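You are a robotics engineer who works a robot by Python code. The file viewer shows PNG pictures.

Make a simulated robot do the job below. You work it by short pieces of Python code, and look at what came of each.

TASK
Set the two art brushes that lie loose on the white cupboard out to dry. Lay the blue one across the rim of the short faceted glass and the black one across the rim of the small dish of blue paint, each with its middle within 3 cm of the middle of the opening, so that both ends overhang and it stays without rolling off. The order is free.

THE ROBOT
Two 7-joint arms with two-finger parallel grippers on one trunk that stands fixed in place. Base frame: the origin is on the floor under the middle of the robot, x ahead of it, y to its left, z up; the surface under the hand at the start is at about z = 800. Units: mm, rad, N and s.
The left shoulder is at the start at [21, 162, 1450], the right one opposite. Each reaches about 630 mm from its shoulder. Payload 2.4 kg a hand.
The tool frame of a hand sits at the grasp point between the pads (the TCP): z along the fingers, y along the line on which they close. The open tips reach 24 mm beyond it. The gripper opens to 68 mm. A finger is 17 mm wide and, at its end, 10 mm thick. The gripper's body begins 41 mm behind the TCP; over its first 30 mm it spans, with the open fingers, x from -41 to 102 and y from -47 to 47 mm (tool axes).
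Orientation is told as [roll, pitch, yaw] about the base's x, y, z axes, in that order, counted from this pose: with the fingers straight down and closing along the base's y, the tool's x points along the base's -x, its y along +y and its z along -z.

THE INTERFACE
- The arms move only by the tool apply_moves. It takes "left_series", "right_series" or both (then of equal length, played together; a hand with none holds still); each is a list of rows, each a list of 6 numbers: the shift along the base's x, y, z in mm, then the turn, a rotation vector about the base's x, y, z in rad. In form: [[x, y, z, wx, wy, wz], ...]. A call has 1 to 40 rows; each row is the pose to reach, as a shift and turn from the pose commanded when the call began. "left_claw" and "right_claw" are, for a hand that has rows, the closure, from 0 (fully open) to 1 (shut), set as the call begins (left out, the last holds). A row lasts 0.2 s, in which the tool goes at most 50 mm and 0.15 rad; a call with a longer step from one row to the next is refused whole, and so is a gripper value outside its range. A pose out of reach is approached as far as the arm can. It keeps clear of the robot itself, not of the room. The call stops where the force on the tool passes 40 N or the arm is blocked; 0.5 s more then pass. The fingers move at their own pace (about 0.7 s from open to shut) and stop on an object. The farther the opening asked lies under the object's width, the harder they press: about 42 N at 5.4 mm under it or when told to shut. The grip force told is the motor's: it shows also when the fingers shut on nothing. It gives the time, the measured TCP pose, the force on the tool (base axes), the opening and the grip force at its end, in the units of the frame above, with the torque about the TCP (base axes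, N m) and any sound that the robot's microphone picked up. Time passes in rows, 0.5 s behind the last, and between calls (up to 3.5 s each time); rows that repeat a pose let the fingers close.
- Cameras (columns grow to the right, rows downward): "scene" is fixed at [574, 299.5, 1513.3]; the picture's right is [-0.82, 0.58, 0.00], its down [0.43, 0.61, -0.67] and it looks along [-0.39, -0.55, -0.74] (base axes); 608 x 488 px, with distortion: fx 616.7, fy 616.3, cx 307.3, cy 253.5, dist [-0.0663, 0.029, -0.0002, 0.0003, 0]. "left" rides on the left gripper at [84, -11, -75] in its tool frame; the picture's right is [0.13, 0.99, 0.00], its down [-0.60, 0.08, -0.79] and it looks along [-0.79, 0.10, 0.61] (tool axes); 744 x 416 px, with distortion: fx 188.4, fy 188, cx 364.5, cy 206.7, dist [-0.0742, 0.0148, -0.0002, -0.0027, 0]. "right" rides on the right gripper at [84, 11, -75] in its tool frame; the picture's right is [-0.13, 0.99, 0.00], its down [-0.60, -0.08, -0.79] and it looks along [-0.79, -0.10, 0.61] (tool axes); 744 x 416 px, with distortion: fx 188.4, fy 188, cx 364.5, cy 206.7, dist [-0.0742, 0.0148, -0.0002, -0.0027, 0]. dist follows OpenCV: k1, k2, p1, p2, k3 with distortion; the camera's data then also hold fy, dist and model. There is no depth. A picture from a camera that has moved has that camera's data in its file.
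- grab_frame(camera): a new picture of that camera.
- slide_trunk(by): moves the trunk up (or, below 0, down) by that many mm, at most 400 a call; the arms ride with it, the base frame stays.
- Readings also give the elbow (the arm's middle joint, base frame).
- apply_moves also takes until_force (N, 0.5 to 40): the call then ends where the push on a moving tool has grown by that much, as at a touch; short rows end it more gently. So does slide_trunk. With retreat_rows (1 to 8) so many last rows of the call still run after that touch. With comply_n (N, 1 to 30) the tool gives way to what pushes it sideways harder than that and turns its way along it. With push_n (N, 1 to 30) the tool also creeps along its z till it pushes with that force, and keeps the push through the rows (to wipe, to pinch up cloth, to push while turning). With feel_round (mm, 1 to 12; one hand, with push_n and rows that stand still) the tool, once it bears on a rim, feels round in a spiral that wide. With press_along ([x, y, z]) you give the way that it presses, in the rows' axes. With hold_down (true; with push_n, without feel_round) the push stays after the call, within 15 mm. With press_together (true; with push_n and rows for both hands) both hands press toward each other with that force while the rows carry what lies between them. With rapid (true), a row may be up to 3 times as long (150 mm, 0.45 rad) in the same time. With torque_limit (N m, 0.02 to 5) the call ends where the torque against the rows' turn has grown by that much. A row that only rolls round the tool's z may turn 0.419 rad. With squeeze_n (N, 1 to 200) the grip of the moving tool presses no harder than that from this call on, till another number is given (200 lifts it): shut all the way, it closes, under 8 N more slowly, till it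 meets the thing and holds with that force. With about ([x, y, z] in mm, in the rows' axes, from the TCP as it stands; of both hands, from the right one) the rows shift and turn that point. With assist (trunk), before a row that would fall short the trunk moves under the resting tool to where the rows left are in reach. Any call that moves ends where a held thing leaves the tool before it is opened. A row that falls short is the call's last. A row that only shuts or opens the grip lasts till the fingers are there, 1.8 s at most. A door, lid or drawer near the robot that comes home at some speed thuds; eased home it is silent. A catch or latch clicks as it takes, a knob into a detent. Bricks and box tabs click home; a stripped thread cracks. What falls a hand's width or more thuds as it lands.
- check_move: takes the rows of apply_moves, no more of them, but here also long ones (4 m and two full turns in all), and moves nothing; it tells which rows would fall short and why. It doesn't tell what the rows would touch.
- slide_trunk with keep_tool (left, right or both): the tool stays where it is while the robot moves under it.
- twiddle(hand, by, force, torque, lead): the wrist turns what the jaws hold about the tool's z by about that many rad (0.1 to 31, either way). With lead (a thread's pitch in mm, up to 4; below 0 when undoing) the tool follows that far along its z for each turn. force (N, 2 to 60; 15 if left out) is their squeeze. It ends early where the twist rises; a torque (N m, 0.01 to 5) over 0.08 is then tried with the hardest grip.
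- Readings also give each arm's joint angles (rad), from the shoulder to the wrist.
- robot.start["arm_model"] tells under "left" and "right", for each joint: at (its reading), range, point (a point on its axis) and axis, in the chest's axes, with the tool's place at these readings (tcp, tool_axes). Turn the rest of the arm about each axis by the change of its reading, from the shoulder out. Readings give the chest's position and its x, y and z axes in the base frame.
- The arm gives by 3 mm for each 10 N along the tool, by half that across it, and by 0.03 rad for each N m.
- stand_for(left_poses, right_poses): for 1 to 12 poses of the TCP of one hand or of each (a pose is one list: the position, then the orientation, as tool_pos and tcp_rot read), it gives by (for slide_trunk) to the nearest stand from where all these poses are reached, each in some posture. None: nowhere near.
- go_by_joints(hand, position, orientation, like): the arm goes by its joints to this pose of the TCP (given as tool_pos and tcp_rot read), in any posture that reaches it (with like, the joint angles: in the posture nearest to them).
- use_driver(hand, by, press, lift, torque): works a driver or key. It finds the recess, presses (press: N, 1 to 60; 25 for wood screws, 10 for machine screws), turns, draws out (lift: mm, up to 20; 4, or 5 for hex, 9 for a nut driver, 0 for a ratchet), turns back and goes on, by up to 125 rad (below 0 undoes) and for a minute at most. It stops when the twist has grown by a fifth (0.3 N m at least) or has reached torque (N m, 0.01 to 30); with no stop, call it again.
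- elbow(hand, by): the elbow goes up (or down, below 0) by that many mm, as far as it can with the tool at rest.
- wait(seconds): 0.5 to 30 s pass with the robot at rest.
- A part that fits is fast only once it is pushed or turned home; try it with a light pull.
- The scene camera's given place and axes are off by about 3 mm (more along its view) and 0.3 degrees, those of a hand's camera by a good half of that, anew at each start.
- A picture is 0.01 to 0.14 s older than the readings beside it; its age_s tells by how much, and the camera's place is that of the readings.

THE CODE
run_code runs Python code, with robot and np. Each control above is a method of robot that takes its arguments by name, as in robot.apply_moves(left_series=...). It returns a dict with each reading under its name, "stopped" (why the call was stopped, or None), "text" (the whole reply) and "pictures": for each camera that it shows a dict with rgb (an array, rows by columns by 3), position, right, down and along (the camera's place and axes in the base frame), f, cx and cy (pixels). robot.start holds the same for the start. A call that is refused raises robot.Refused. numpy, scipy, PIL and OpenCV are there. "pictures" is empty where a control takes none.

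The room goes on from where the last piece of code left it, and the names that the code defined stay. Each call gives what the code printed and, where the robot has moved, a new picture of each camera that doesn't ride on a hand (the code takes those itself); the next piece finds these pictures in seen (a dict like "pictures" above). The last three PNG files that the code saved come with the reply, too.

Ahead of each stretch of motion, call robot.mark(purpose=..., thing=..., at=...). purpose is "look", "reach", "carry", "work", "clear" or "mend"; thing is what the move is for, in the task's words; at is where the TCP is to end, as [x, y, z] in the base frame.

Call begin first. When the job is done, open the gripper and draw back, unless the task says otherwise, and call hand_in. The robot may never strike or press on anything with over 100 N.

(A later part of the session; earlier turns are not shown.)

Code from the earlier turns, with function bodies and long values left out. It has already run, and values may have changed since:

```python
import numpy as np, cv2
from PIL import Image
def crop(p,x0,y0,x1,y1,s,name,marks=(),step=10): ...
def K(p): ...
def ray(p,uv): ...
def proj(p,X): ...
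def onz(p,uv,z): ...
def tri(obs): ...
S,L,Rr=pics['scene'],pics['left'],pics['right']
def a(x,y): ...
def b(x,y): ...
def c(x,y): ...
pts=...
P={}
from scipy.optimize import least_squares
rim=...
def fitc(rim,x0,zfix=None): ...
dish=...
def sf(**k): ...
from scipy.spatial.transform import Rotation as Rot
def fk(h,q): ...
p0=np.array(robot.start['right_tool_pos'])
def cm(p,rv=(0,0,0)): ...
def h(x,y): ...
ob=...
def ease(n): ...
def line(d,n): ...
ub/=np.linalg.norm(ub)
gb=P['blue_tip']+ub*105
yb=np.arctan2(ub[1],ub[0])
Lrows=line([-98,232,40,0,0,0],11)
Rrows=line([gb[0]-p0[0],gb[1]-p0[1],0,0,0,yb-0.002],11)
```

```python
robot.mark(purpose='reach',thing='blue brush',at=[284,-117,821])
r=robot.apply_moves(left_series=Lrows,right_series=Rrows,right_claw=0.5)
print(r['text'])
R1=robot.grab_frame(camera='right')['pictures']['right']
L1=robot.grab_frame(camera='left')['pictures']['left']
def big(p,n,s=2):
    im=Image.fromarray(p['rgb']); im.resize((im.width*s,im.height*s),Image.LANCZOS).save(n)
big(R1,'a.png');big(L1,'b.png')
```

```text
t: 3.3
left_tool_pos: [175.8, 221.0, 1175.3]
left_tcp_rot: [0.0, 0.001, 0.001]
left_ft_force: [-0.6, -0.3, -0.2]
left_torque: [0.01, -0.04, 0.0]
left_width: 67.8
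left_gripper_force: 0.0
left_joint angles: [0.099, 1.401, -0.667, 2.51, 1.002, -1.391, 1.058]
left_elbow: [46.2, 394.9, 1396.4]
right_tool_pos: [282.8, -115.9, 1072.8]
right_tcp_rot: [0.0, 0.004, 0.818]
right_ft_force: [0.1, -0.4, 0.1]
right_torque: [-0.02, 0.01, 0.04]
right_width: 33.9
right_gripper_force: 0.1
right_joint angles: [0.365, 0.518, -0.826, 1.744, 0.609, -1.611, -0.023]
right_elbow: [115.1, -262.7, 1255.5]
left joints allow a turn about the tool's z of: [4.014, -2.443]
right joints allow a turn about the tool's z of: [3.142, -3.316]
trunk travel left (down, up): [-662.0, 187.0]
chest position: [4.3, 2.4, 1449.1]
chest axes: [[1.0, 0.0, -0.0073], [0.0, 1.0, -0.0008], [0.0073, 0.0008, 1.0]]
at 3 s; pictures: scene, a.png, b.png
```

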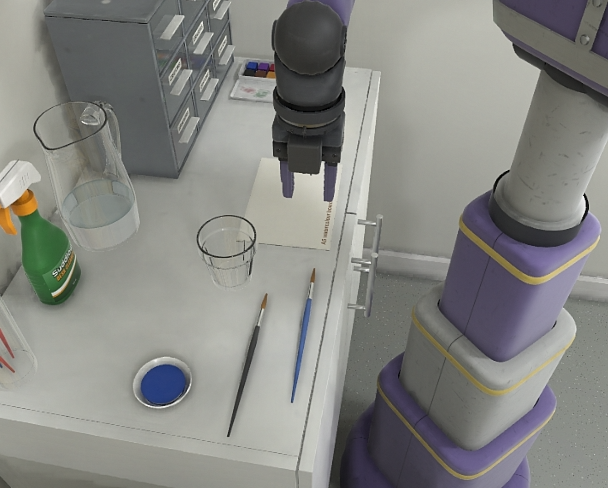

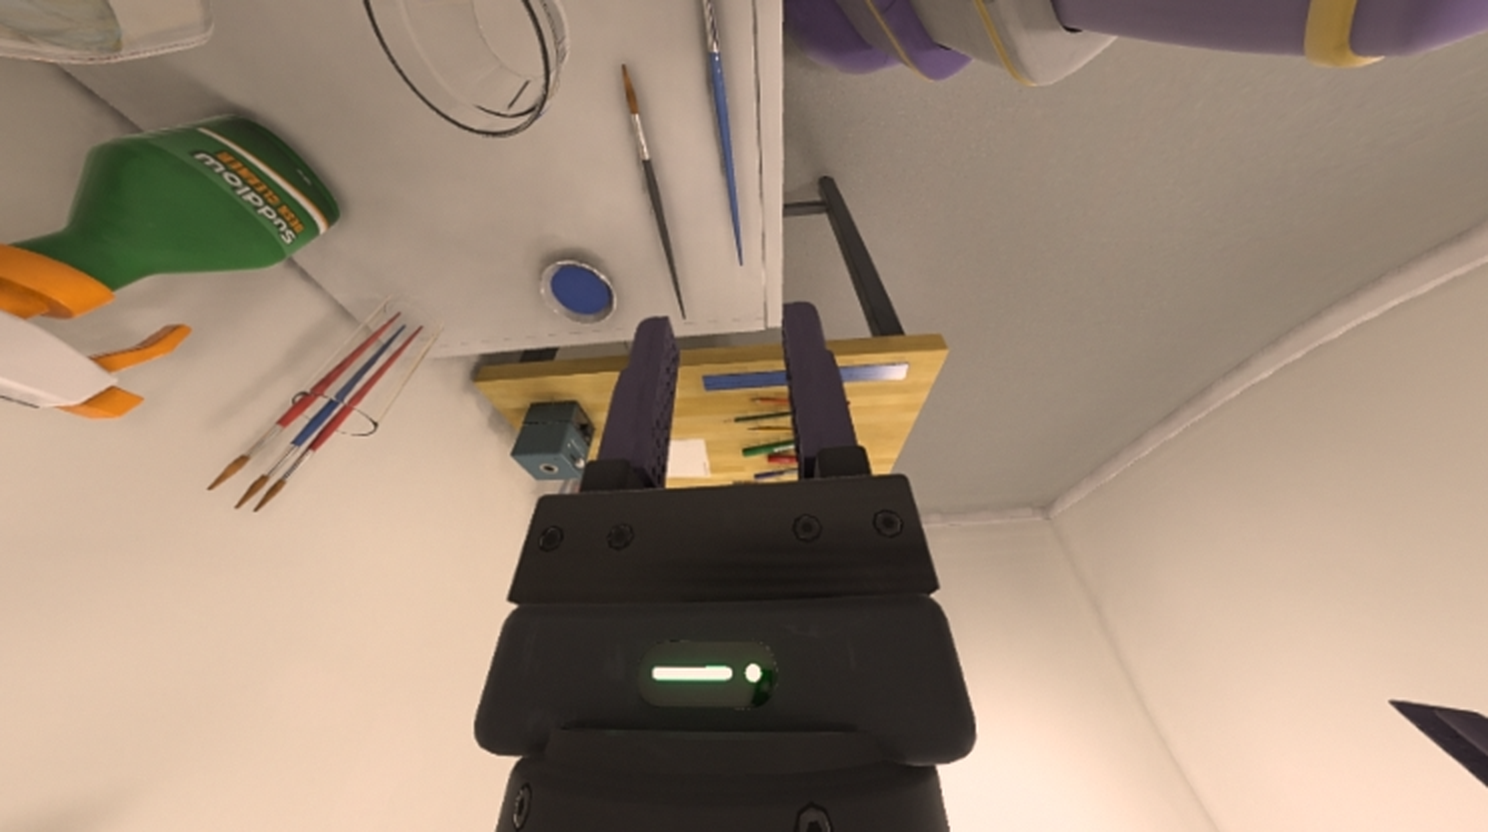

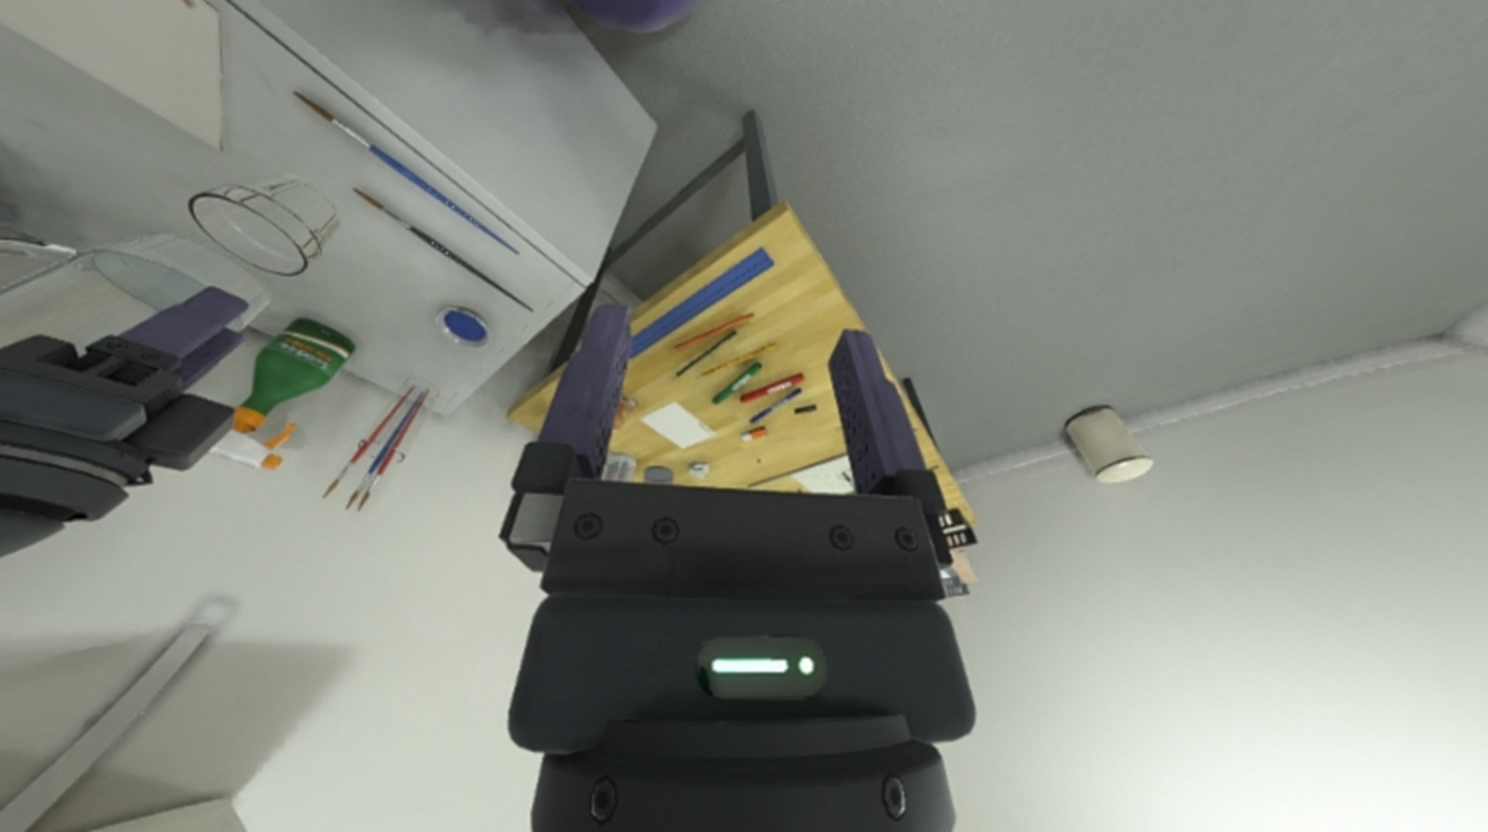

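```python
r=robot.slide_trunk(by=-200)
print(r['text'])
R2=robot.grab_frame(camera='right')['pictures']['right']
L2=robot.grab_frame(camera='left')['pictures']['left']
big(R2,'a.png');big(L2,'b.png')
```

```text
t: 6.3
left_tool_pos: [176.9, 221.5, 973.7]
left_tcp_rot: [-0.002, 0.014, 0.001]
left_ft_force: [0.5, -0.4, -0.1]
left_torque: [-0.07, -0.03, 0.0]
left_width: 67.8
left_gripper_force: 0.0
left_joint angles: [0.08, 1.421, -0.627, 2.522, 1.007, -1.379, 1.059]
left_elbow: [52.1, 395.6, 1199.3]
right_tool_pos: [283.4, -115.8, 875.1]
right_tcp_rot: [0.0, 0.004, 0.818]
right_ft_force: [-0.4, 0.4, -0.3]
right_torque: [0.02, 0.03, -0.03]
right_width: 33.9
right_gripper_force: 0.1
right_joint angles: [0.367, 0.527, -0.805, 1.796, 0.595, -1.635, -0.014]
right_elbow: [116.1, -267.7, 1049.8]
trunk travel left (down, up): [-462.0, 387.0]
chest position: [13.1, 1.2, 1249.0]
chest axes: [[0.9991, 0.0, -0.0434], [0.0, 1.0, -0.0008], [0.0434, 0.0008, 0.9991]]
at 6 s; pictures: scene, a.png, b.png
```

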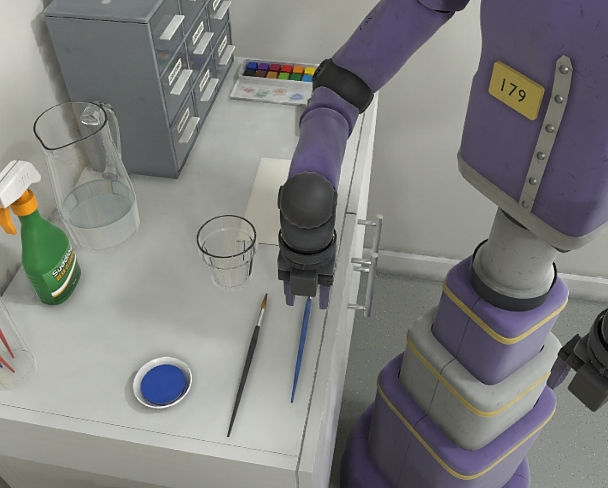

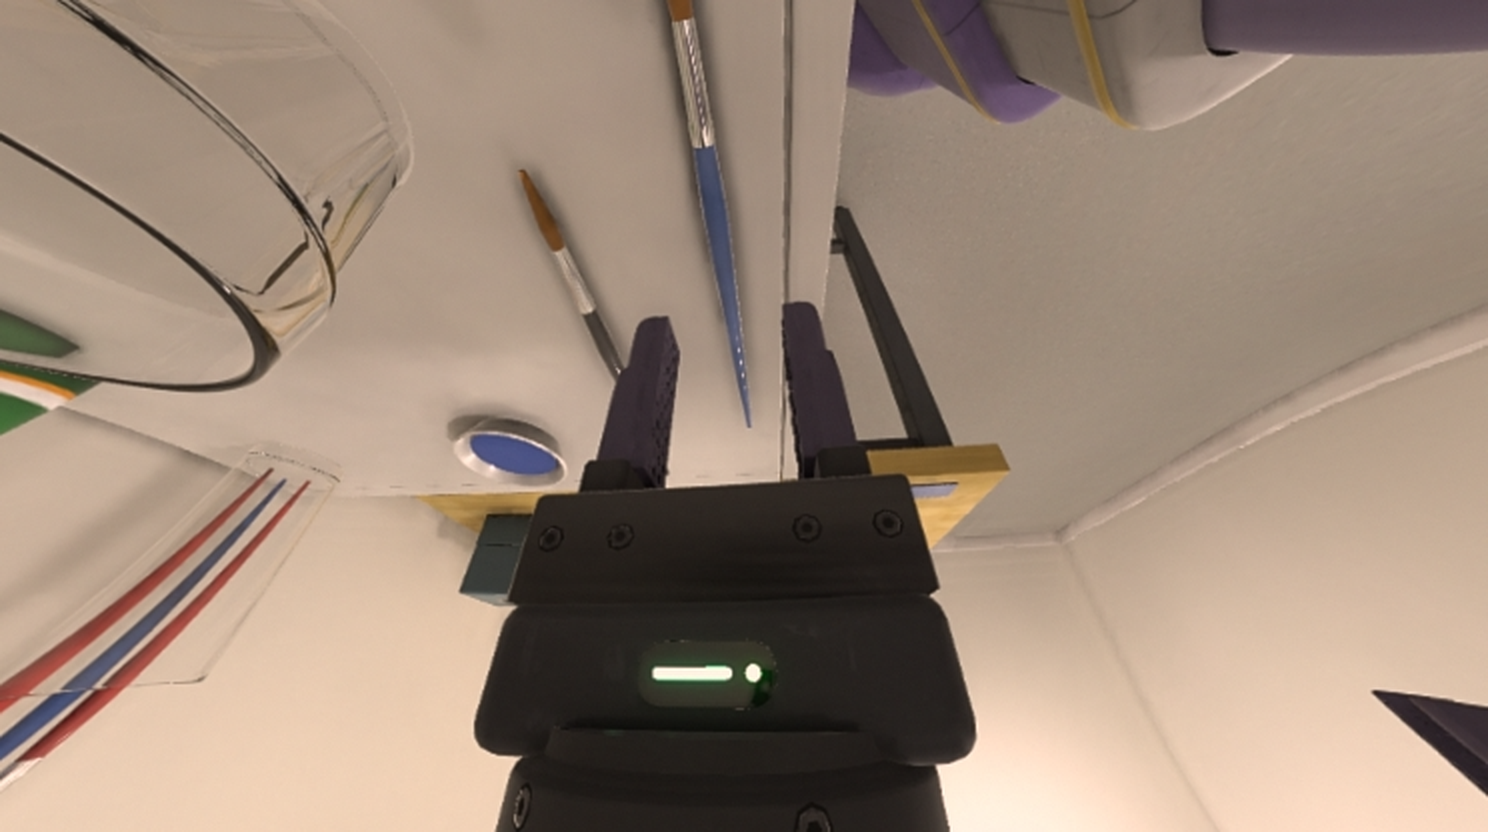

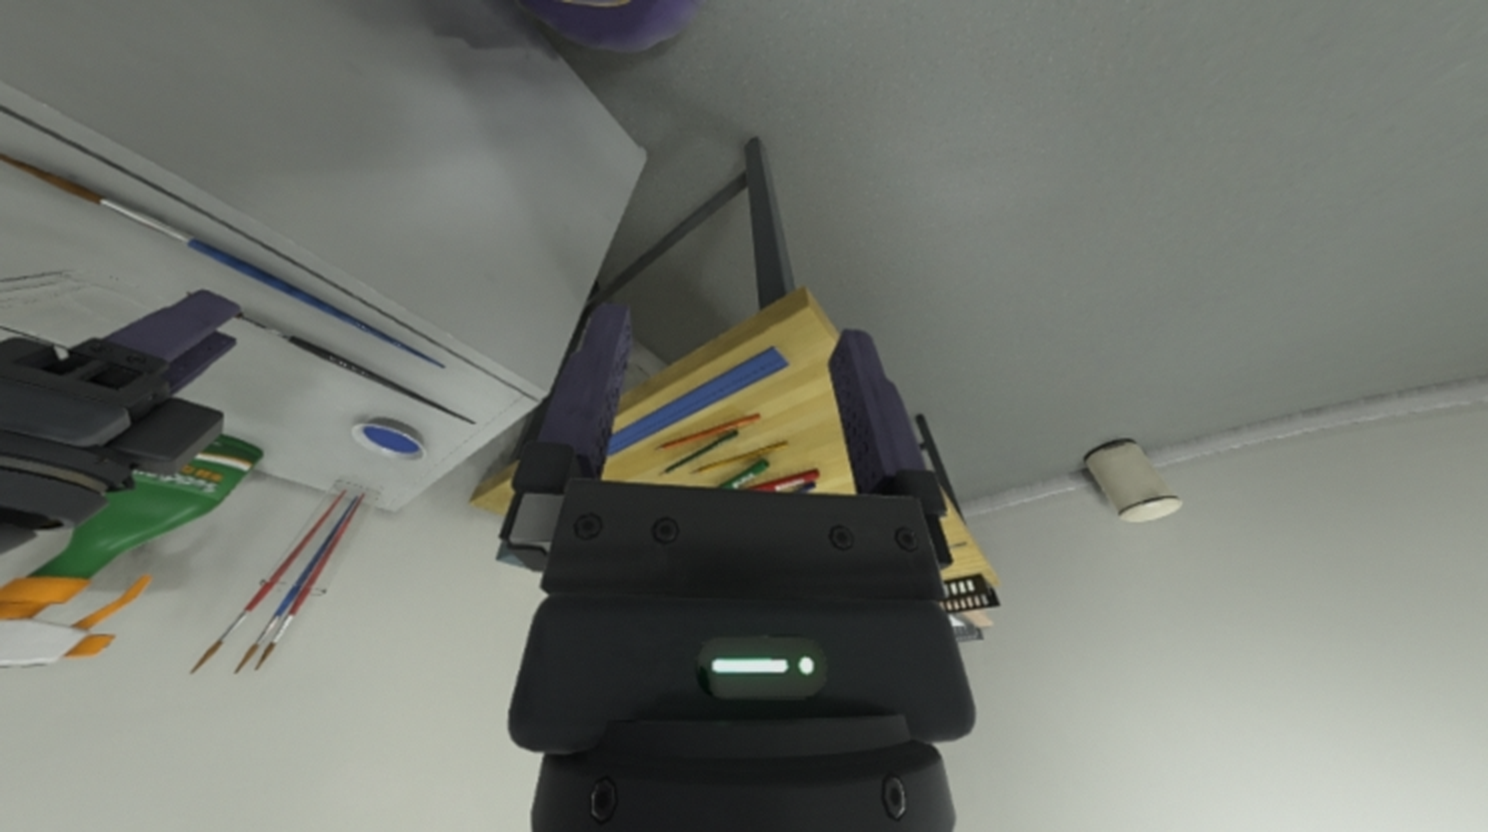

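```python
crop(R2,215,0,405,250,5,'a.png')
crop(R1,170,0,400,180,6,'b.png')
crop(L1,85,35,305,185,6,'c.png')
```

```text
at 6 s; pictures: a.png, b.png, c.png
```

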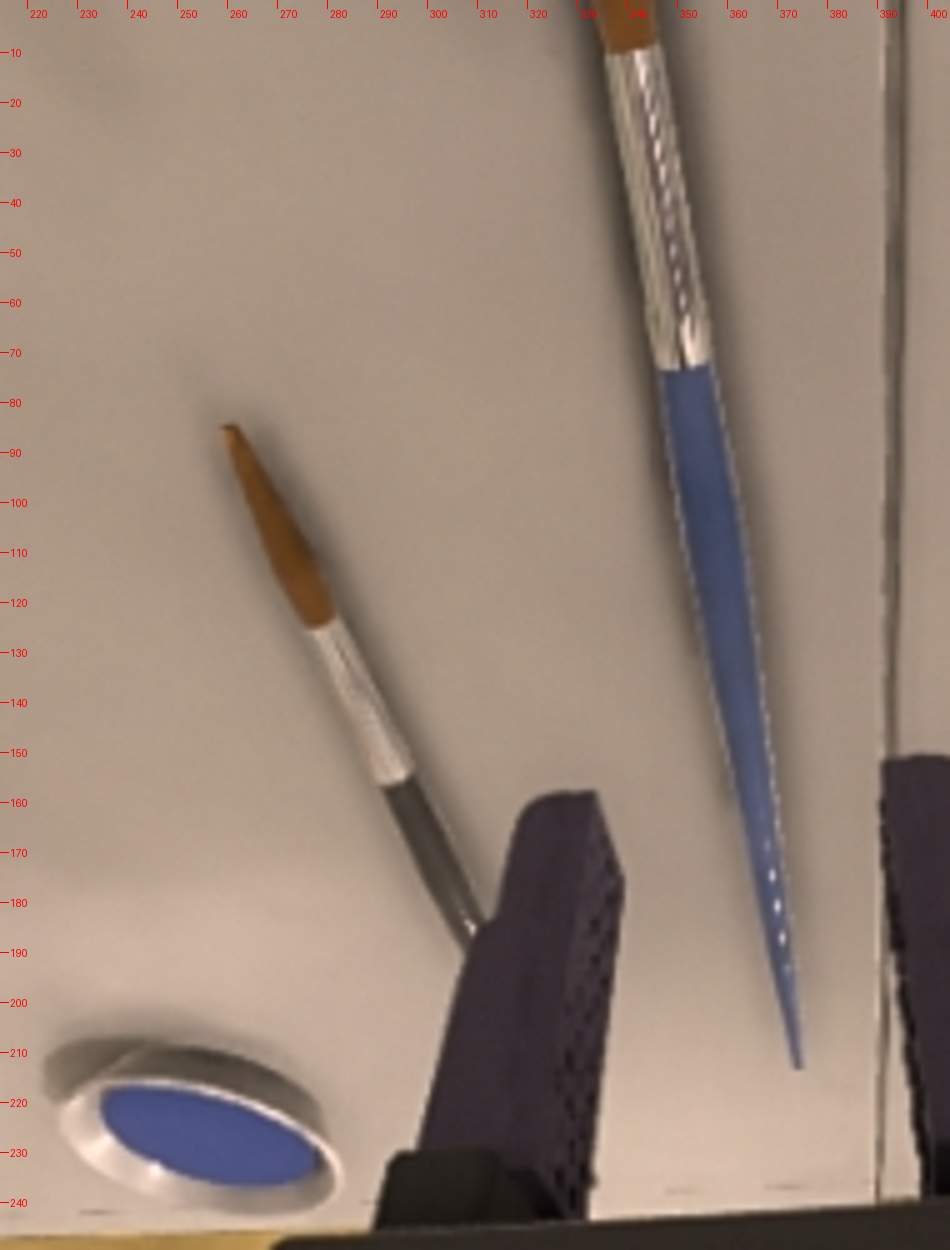

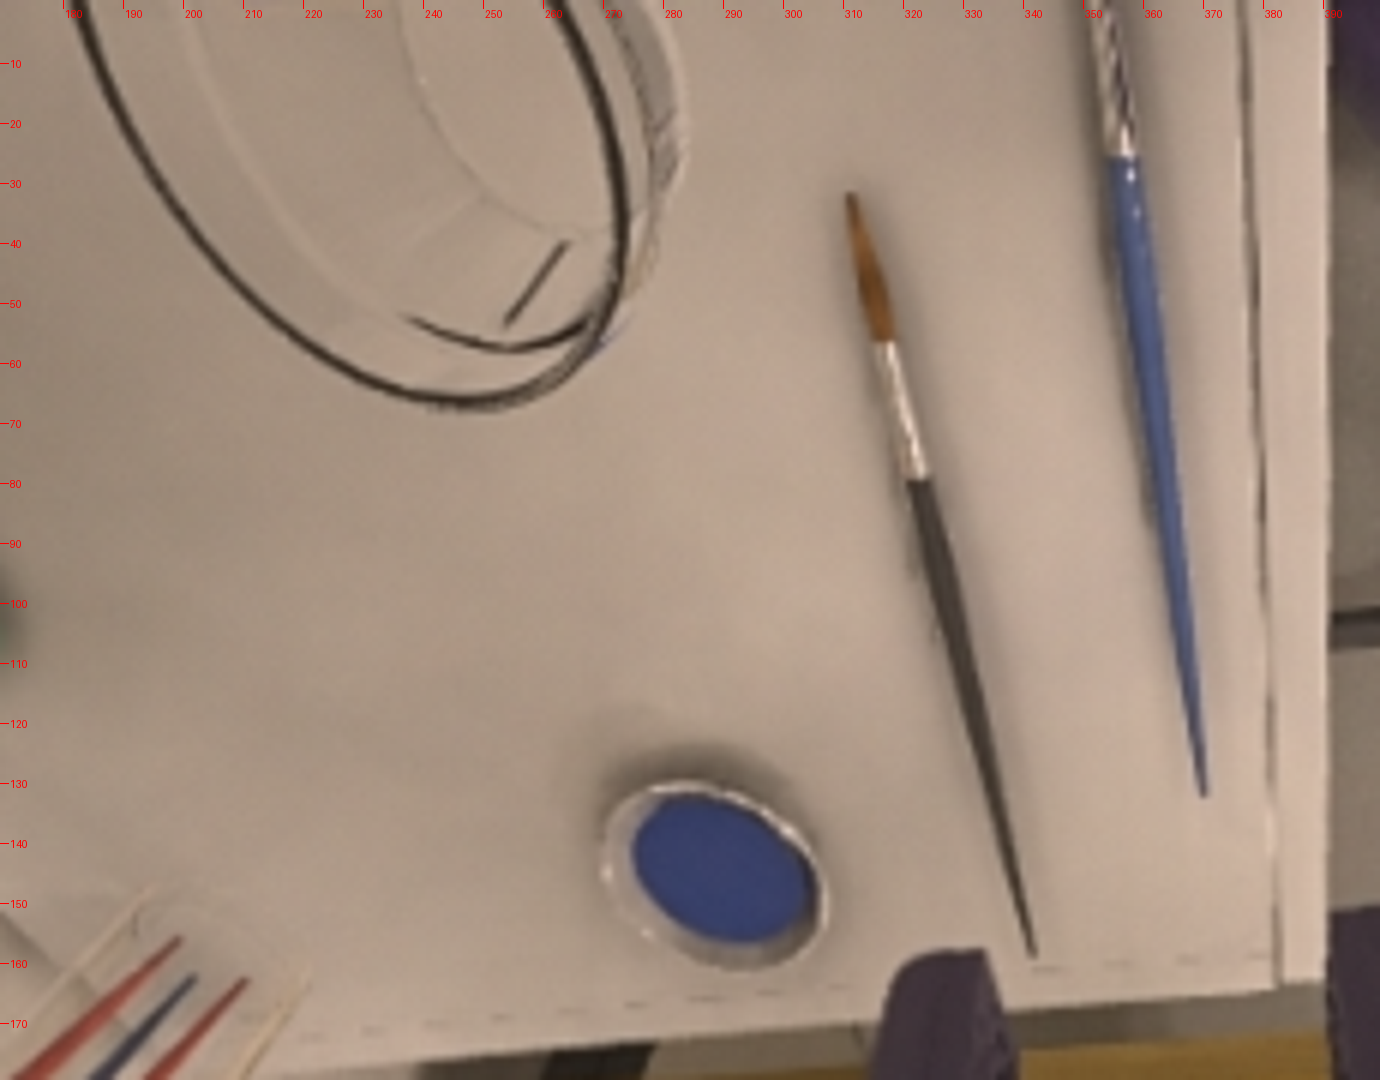

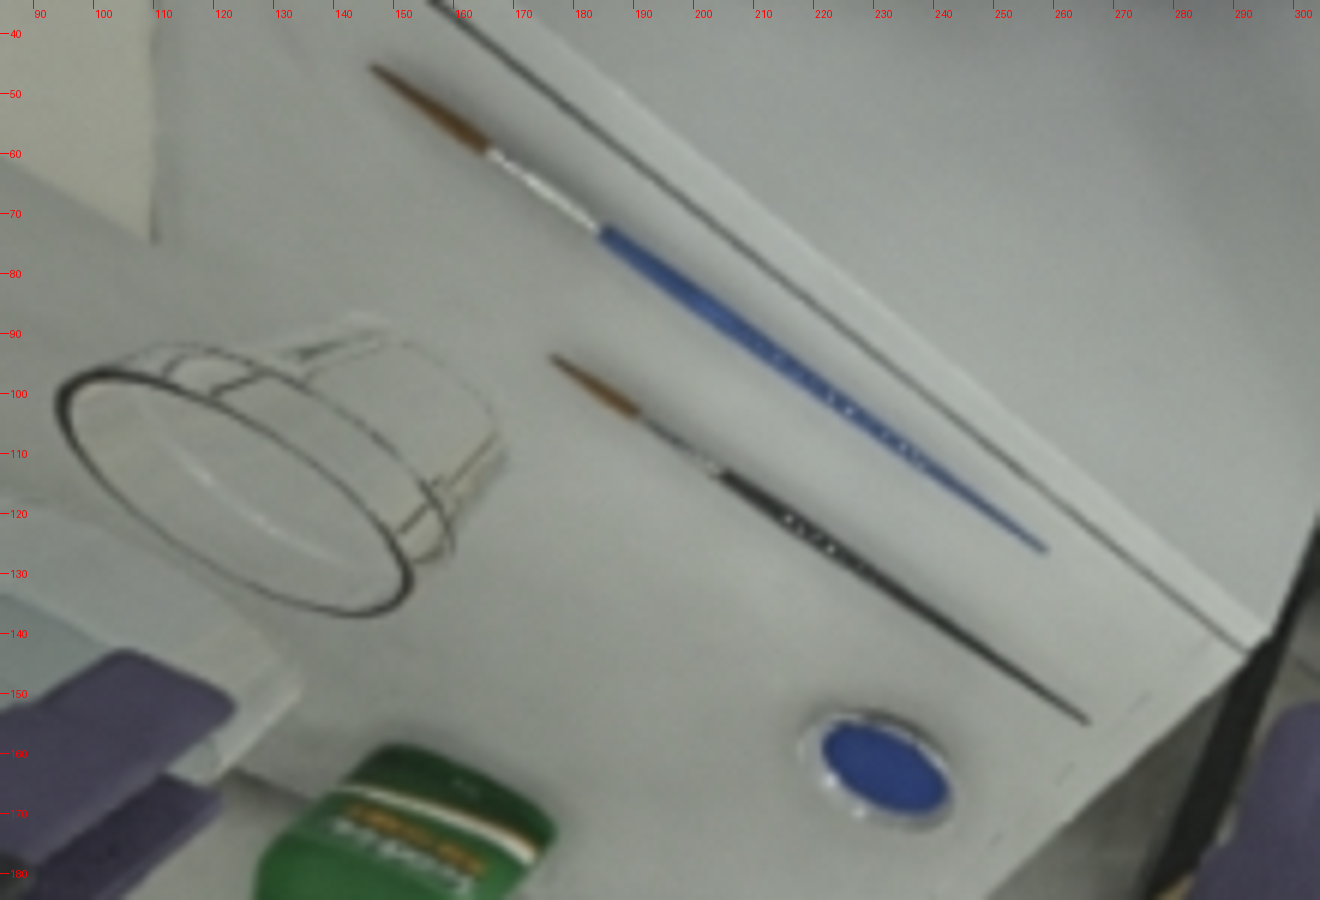

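```python
def cr(x0,y0,s): return lambda x,y: np.array([x0+x/s-.5,y0+y/s-.5])
r2=cr(215,0,5);r1=cr(170,0,6);l1=cr(85,35,6);h=cr(0,0,2)
for p,n,cam in [(S,'S','S'),(L,'L0','L'),(L1,'L1','L'),(L2,'L2','L'),(Rr,'R0','R'),(R1,'R1','R'),(R2,'R2','R')]: p['name']=n;p['cam']=cam
obs={k:list(v) for k,v in pts.items()}
obs['blue_tip']+=[(L1,l1(371,66))]
obs['blue_f1']+=[(L1,l1(487,149)),(R2,r2(632,50)),(L2,h(101,201))]
obs['blue_f2']+=[(L1,l1(602,232)),(R2,r2(685,367)),(R1,r1(1124,156)),(L2,h(189,242))]
obs['blue_end']+=[(L1,l1(1048,551)),(R2,r2(799,1069)),(R1,r1(1204,797)),(L2,h(445,367))]
obs['blk_tip']+=[(L1,l1(550,356)),(R2,r2(228,426)),(R1,r1(850,192))]
obs['blk_f1']+=[(L1,l1(637,415)),(R2,r2(322,622)),(R1,r1(884,341))]
obs['blk_f2']+=[(L1,l1(722,474)),(R2,r2(399,781)),(R1,r1(919,479)),(L2,h(290,339))]
obs['blk_end']+=[(L1,l1(1089,723)),(R1,r1(1034,957)),(L2,h(476,423))]
obs['paper']+=[(L1,l1(153,243))]
obs['cc']=[(S,h(625,945)),(L,h(780,245)),(R1,r1(1326,980)),(L1,l1(1272,632))]
rimG=rim+[(R1,r1(*q)) for q in [(83,10),(140,150),(250,297),(370,381),(470,402),(622,230),(600,100),(568,10)]]+[(L1,l1(*q)) for q in [(62,405),(110,374),(250,415),(360,500),(408,580),(355,615),(230,573),(120,490)]]
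rimD=dish+[(R1,r1(*q)) for q in [(600,860),(690,779),(770,808),(830,900),(745,970),(645,938),(625,802),(805,950)]]+[(R2,r2(*q)) for q in [(60,1115),(145,1076),(260,1101),(343,1172),(275,1213),(150,1186),(85,1150)]]+[(L1,l1(*q)) for q in [(800,745),(850,711),(955,790),(905,828),(830,792)]]
def adj(p,e,e2=None):
    B=np.stack([p['right'],p['down'],p['along']],1)
    if e2 is not None: e=e+e2
    q=dict(p);q['position']=p['position']+B@e[:3]
    B2=B@Rot.from_rotvec(e[3:]).as_matrix();q['right'],q['down'],q['along']=B2.T
    return q
_n={}
def nrm(p,uv):
    k=(p['cam'],tuple(uv))
    if k not in _n: _n[k]=cv2.undistortPointsIter(np.array([[uv]],float),K(p),np.array(p['dist'],float),None,None,(3,100,1e-9))[0,0]
    return _n[k]
def ray(p,uv):
    n=nrm(p,uv);d=n[0]*p['right']+n[1]*p['down']+p['along']; return d/np.linalg.norm(d)
def BA(obs,circles,views,extra=None):
    keys=list(obs);ck=list(circles);vn=[v['name'] for v in views]
    x0=np.concatenate([np.zeros(18+6*len(vn))]+[tri(obs[k])[0] for k in keys]+[np.array(circles[k][1],float) for k in ck])
    sig={'S':np.array([2.5,2.5,4,.004,.004,.004]),'L':np.array([1.3,1.3,2,.0025,.0025,.0025]),'R':np.array([1.3,1.3,2,.0025,.0025,.0025])}
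    sv=np.array([.4,.4,.4,.001,.001,.001])
    def unpack(x):
        E={c_:x[6*i:6*i+6]*sig[c_] for i,c_ in enumerate('SLR')}
        V={v['name']:adj(v,E[v['cam']],x[18+6*i:24+6*i]*sv) for i,v in enumerate(views)}
        o=18+6*len(vn)
        X={k:x[o+3*i:o+3*i+3] for i,k in enumerate(keys)};o+=3*len(keys)
        C={k:x[o+4*i:o+4*i+4] for i,k in enumerate(ck)}
        return E,V,X,C
    def res(x):
        E,V,X,C=unpack(x);r=list(x[:18+6*len(vn)])
        for k in keys:
            for p,uv in obs[k]:
                r+=list((proj(V[p['name']],X[k])[0]-uv)/(0.7 if '_f' in k else 0.4))
        for k in ck:
            for p,uv in circles[k][0]:
                v=V[p['name']];Q=onz(v,uv,C[k][2]);d=Q[:2]-C[k][:2];d/=np.linalg.norm(d)
                Q0=np.r_[C[k][:2]+d*C[k][3],C[k][2]];pp=proj(v,[Q0,Q0+[-d[1],d[0],0]]);t=pp[1]-pp[0];t/=np.linalg.norm(t)
                w=uv-pp[0];r.append((t[0]*w[1]-t[1]*w[0])/0.45)
        if extra: r+=extra(E,V,X,C)
        return np.array(r)
    s=least_squares(res,x0,loss='soft_l1',f_scale=2)
    sd=np.sqrt(np.diag(np.linalg.inv(s.jac.T@s.jac)))
    E,V,X,C=unpack(s.x);o=18+6*len(vn)
    print('rms',np.sqrt(np.mean(s.fun**2)),'max',np.abs(s.fun).max())
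    for k in E: print(k,E[k].round(4))
    for i,k in enumerate(keys): print(k,X[k].round(1),sd[o+3*i:o+3*i+3].round(1))
    for k in C: print(k,C[k].round(1))
    return E,V,X,C
circles={'glass':(rimG,[324,-256,885,41]),'dish':(rimD,[493,-143,815,37])}
views=[S,L,L1,L2,Rr,R1,R2]
E,V,X,C=BA(obs,circles,views)
```

```text
rms 0.6062997323168512 max 2.377003223438139
S [-4.6000e-01 -7.7330e-01 -1.8322e+00  2.1000e-03  6.0000e-04  2.0000e-04]
L [-5.162e-01 -4.992e-01 -1.629e+00 -3.000e-04 -2.400e-03 -7.000e-04]
R [ 1.5653e+00  2.8240e-01  2.0955e+00 -2.5000e-03 -0.0000e+00 -1.0000e-04]
blue_tip [ 213.8 -193.2  806.1] [1.  1.  1.7]
blue_f1 [ 233.3 -171.7  807.2] [0.9 0.9 1.6]
blue_f2 [ 254.3 -149.   807.2] [0.9 0.9 1.6]
blue_end [368.1 -27.6 801.3] [1.  0.9 1.5]
blk_tip [ 299.4 -194.   806.3] [1.  0.9 1.6]
blk_f1 [ 319.6 -173.   806.8] [1.1 0.9 1.7]
blk_f2 [ 341.6 -150.5  807.1] [1.1 0.9 1.6]
blk_end [459.5 -33.8 801.3] [1.2 1.  1.6]
paper [ 278.7 -315.3  800.6] [1.1 1.3 1.9]
cc [399.4  61.6 797.7] [1.1 1.  1.7]
glass [ 322.5 -255.6  889.4   40.9]
dish [ 492.  -142.7  814.8   37.9]
at 6 s; pictures: none, as the robot has not moved
```

```python
from scipy.ndimage import map_coordinates
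R0=np.diag([-1.,1,-1])
def toolR(rpy): return Rot.from_euler('xyz',rpy).as_matrix()@R0
Tp=np.array(r['right_tool_pos']);TR=toolR(r['right_tcp_rot'])
for nm,v in [('nom',R2),('adj',V['R2'])]:
    print(nm,[proj(v,Tp+TR@np.array(t))[0].round(1) for t in [(8.5,-16.95,24),(-8.5,-16.95,24),(8.5,16.95,24),(-8.5,16.95,24)]])
print('seen',r2(596,791),r2(623,878),r2(882,760))
A=X['blue_tip'];Bq=X['blue_end'];u=(Bq-A);Ln=np.linalg.norm(u);u/=Ln;n=np.array([-u[1],u[0],0])
print(Ln,np.arctan2(u[1],u[0]),u)
def rect(v,A,u,s0,s1,w,res=0.2):
    n=np.array([-u[1],u[0],0]);n/=np.linalg.norm(n)
    ss=np.arange(s0,s1,res);ww=np.arange(-w,w+1e-6,res)
    G=A+ss[None,:,None]*u+ww[:,None,None]*n
    uv=proj(v,G.reshape(-1,3))
    return np.stack([map_coordinates(v['rgb'][...,k].astype(float),[uv[:,1],uv[:,0]],order=1).reshape(len(ww),len(ss)) for k in range(3)],-1),ss,ww
im,ss,ww=rect(V['R2'],A,u,-5,240,15)
im2,_,_=rect(V['S'],A,u,-5,240,15)
im3,_,_=rect(V['R1'],A,u,-5,240,15)
Image.fromarray(np.vstack([im,im2,im3]).astype(np.uint8)).save('a.png')
for s in range(65,226,10):
    i=np.argmin(abs(ss-s));c_=im[:,i-5:i+5].mean(1);bl=(c_[:,2]-c_[:,0]);lo=bl[np.abs(ww)>7].mean();bl=(bl-lo)/(bl.max()-lo)
    m=ww[bl>.5];print(s,round(m.max()-m.min()+.2,1),round(m.mean(),1))
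```

```text
nom [array([338.6, 161.6]), array([344.1, 180. ]), array([390.5, 156.2]), array([391.1, 175.6])]
adj [array([335.2, 160.6]), array([341.1, 179.3]), array([387.9, 155.1]), array([388.7, 174.9])]
seen [333.7 157.7] [339.1 175.1] [390.9 151.5]
226.39305496754756 0.8204231582424463 [ 0.68176194  0.73127375 -0.02096093]
65 7.4 -0.0
75 8.2 0.2
85 8.6 0.2
95 8.4 0.1
105 8.2 -0.0
115 7.6 0.1
125 7.2 0.1
135 7.0 -0.0
145 6.8 -0.1
155 6.8 -0.1
165 6.4 -0.1
175 6.0 -0.3
185 5.6 -0.1
195 5.0 -0.0
205 4.6 -0.0
215 4.8 -0.1
225 4.4 -0.1
at 6 s; pictures: a.png
```

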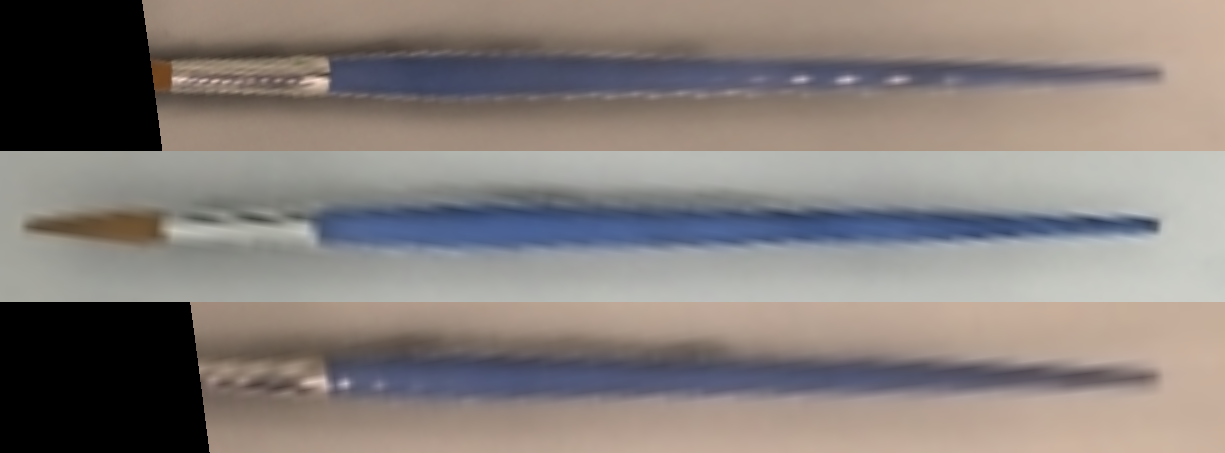

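```python
cur=np.array(r['right_tool_pos'])
tg=np.array([286.5,-116.0])
robot.mark(purpose='reach',thing='blue brush',at=[286.5,-116,825])
d=tg-cur[:2]
zs=[870,865,860,855,850,845,840,836,833,831]+list(np.arange(830,819.5,-0.8))
rows=[[float(d[0]*min(1,(i+1)/6)),float(d[1]*min(1,(i+1)/6)),float(z-cur[2]),0,0,0] for i,z in enumerate(zs)]
r=robot.apply_moves(right_series=rows,until_force=2.5)
print(r['text'])
R3=robot.grab_frame(camera='right')['pictures']['right']
crop(R3,260,0,460,260,4,'a.png')
```

```text
t: 10.5
left_tool_pos: [177.9, 222.4, 974.1]
left_tcp_rot: [-0.004, 0.014, 0.001]
left_ft_force: [-0.3, -0.6, 0.4]
left_torque: [-0.02, 0.0, 0.0]
left_width: 67.8
left_gripper_force: 0.0
left_joint angles: [0.082, 1.414, -0.628, 2.517, 1.007, -1.381, 1.056]
left_elbow: [49.6, 395.7, 1195.5]
right_tool_pos: [284.9, -116.9, 824.3]
right_tcp_rot: [0.0, 0.004, 0.818]
right_ft_force: [-0.2, 0.3, 0.0]
right_torque: [0.03, 0.02, 0.01]
right_width: 33.9
right_gripper_force: 0.0
right_joint angles: [0.349, 0.466, -0.845, 1.562, 0.539, -1.445, -0.086]
right_elbow: [112.2, -251.9, 1040.4]
right joints allow a turn about the tool's z of: [2.967, -3.316]
trunk travel left (down, up): [-462.0, 388.0]
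chest position: [13.2, 1.3, 1248.9]
chest axes: [[0.9991, 0.0, -0.0435], [0.0, 1.0, -0.0009], [0.0435, 0.0009, 0.9991]]
stopped in row 19 (right hand): the force on the tool changed by as much as was asked; the commanded pose now lies on the row's line, as far along as the tool got
at 10 s; pictures: scene, a.png
```

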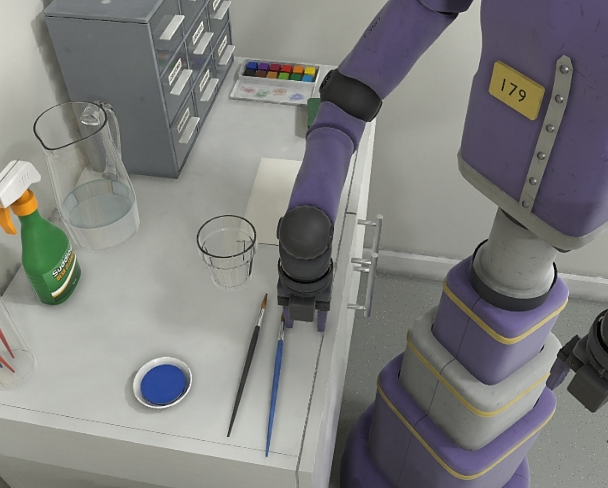

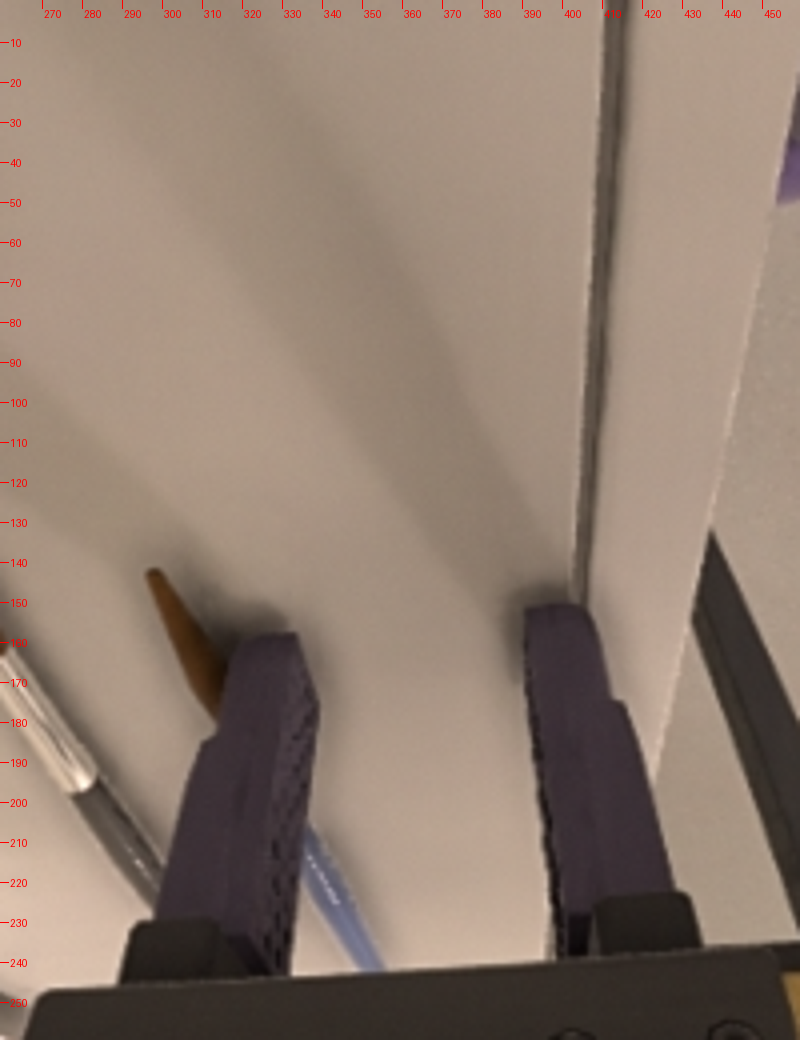

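```python
def grab(cam,name):
    p=robot.grab_frame(camera=cam)['pictures'][cam];p['name']=name;p['cam']={'scene':'S','left':'L','right':'R'}[cam];return p
S3=grab('scene','S3');R3=grab('right','R3');L3=grab('left','L3')
crop(S3,190,270,350,470,6,'a.png')
big(R3,'b.png')
crop(L3,60,110,290,240,6,'c.png')
```

```text
at 10 s; pictures: a.png, b.png, c.png
```

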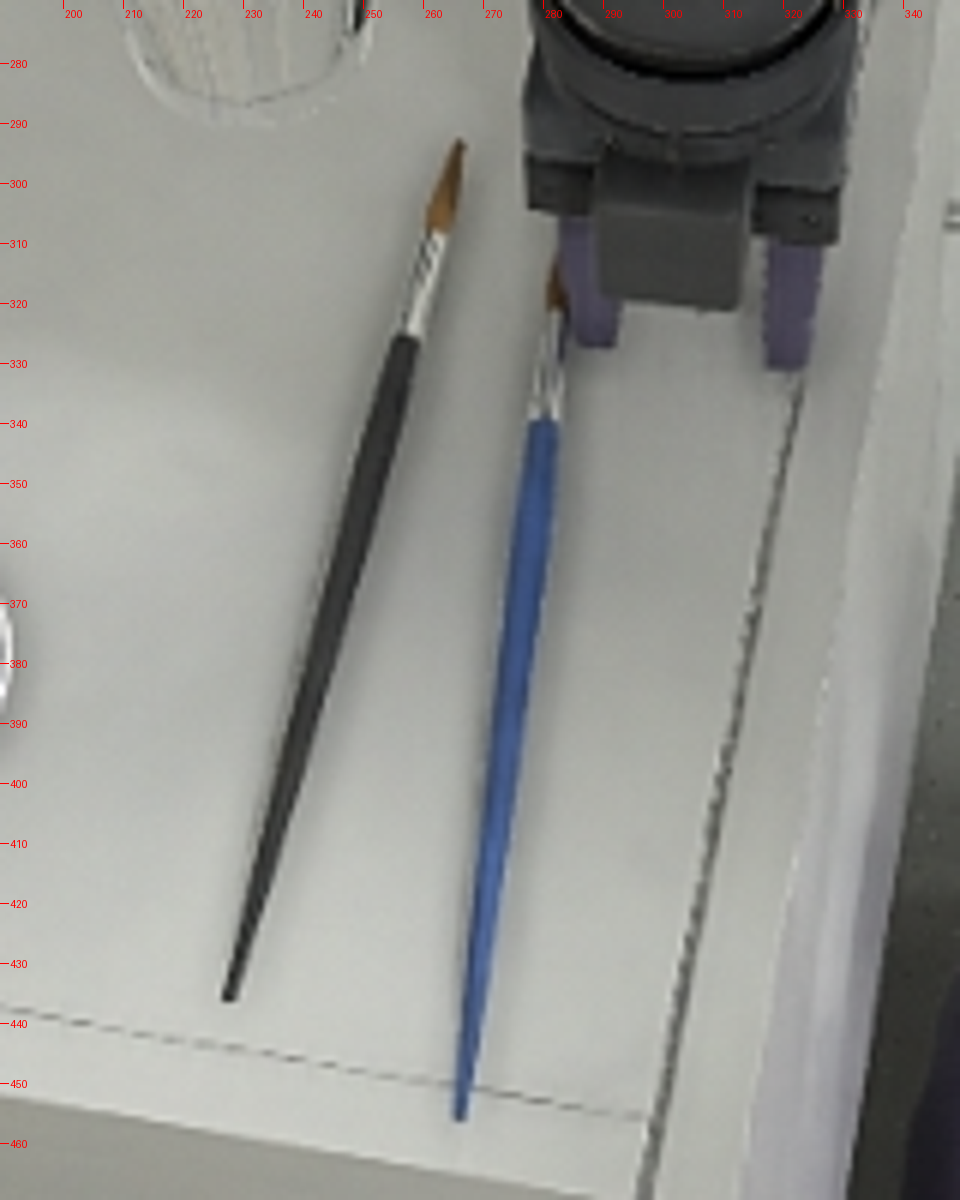

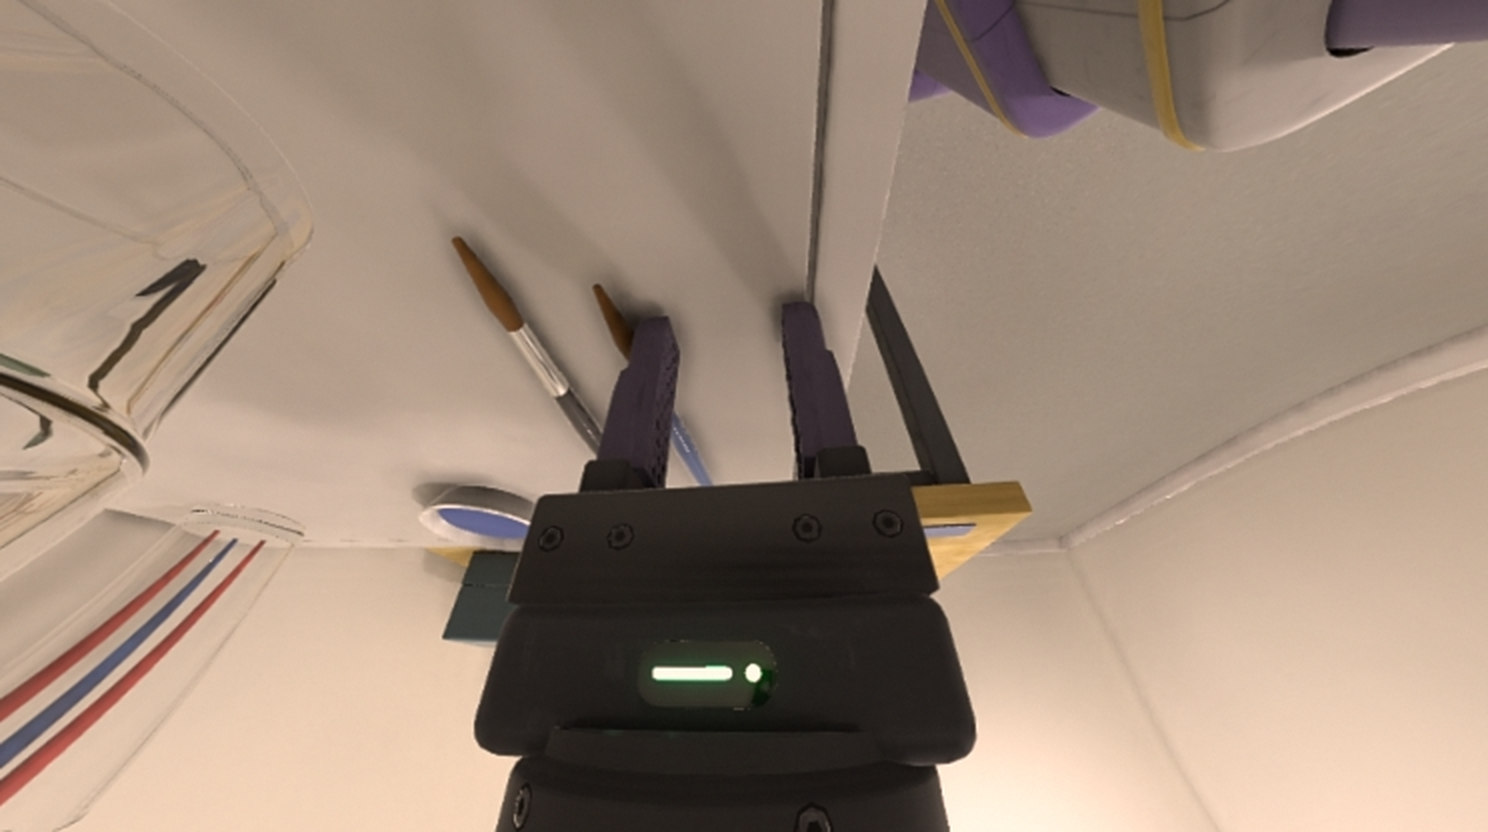

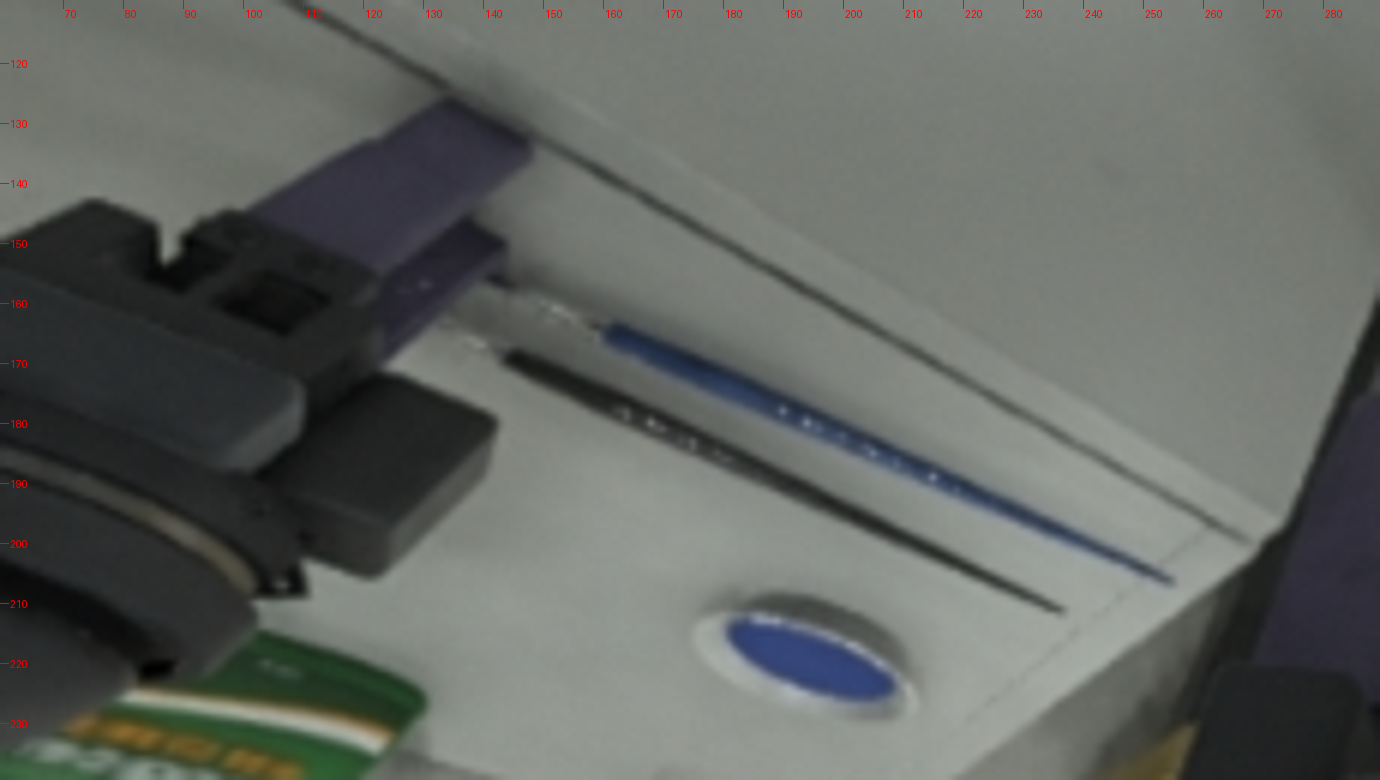

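```python
s3=cr(190,270,6);l3=cr(60,110,6);r3=cr(260,0,4)
vS=V['S'];vR3=adj(R3,E['R']);vL3=adj(L3,E['L'])
tip=onz(vR3,r3(153,569),806.1)
f1=onz(vS,s3(557,309),807.2);f2=onz(vS,s3(544,419),807.2);en=onz(vS,s3(459,1121),801.4)
print(tip,f1,f2,en,np.linalg.norm(en-tip))
print(tri([(vS,s3(544,419)),(vL3,l3(603,333))]),tri([(vS,s3(459,1121)),(vL3,l3(1176,582))]))
print('black',onz(vS,s3(462,139),806.3),onz(vR3,h(456,238),806.3),onz(vS,s3(228,1002),801.3))
u=(en-tip)/np.linalg.norm(en-tip);print(np.arctan2(u[1],u[0]),np.arctan2(*(en-f2)[1::-1]))
g=en-u*(226.4-106);print('grasp',g, f2+u*(106-60))
uk=X['blk_end']-X['blk_tip'];Lk=np.linalg.norm(uk);uk/=Lk;print(Lk,np.arctan2(uk[1],uk[0]),uk)
print('dist to black',np.cross(np.r_[uk[:2],0],np.r_[(g-X['blk_tip'])[:2],0])[2])
Tp=np.array(r['right_tool_pos']);TR=toolR(r['right_tcp_rot'])
for q_ in [tip,f1,f2,g]: print(((q_-Tp)@TR).round(1))
# finger tips in scene picture, tool frame
for q_ in [(579,347),(616,347),(768,369),(806,371)]: print('fing',((onz(vS,s3(*q_),800.3)-Tp)@TR).round(1))
d=np.abs(S3['rgb'].astype(int)-S['rgb'].astype(int)).max(-1);Image.fromarray(np.clip(d*4,0,255).astype(np.uint8)).save('a.png')
```

```text
[ 292.05732194 -159.22648103  806.1       ] [ 308.59416417 -137.58337391  807.2       ] [ 328.24052072 -113.51749529  807.2       ] [434.42595712  14.89792939 801.4       ] 224.96717223811484
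(array([ 327.74601514, -114.35099828,  806.00931017]), [array([-0. , -0.1]), array([ 0.1, -0. ])]) (array([434.15335469,  14.35935546, 799.96380512]), [array([0., 0.]), array([-0., -0.])])
black [ 298.91843048 -193.93113169  806.3       ] [ 301.65016946 -194.06011006  806.3       ] [459.46099555 -34.13280267 801.3       ]
0.8853998816404185 0.8798727160732126
grasp [358.23180175 -78.2915738  803.91538922] [357.35124454 -77.91353228 806.2389709 ]
226.5150731984358 0.7857683108861353 [ 0.70667034  0.70719368 -0.02222927]
dist to black 40.18245250589227
[ 25.9 -34.2  18.3]
[ -1.2 -31.4  17.1]
[-32.2 -29.3  17. ]
[-78.4 -27.1  20.1]
fing [ -6.4 -25.5  24. ]
fing [ -5.2 -16.9  24. ]
fing [-6.5 19.3 24. ]
fing [-5.9 28.1 24. ]
at 10 s; pictures: a.png
```

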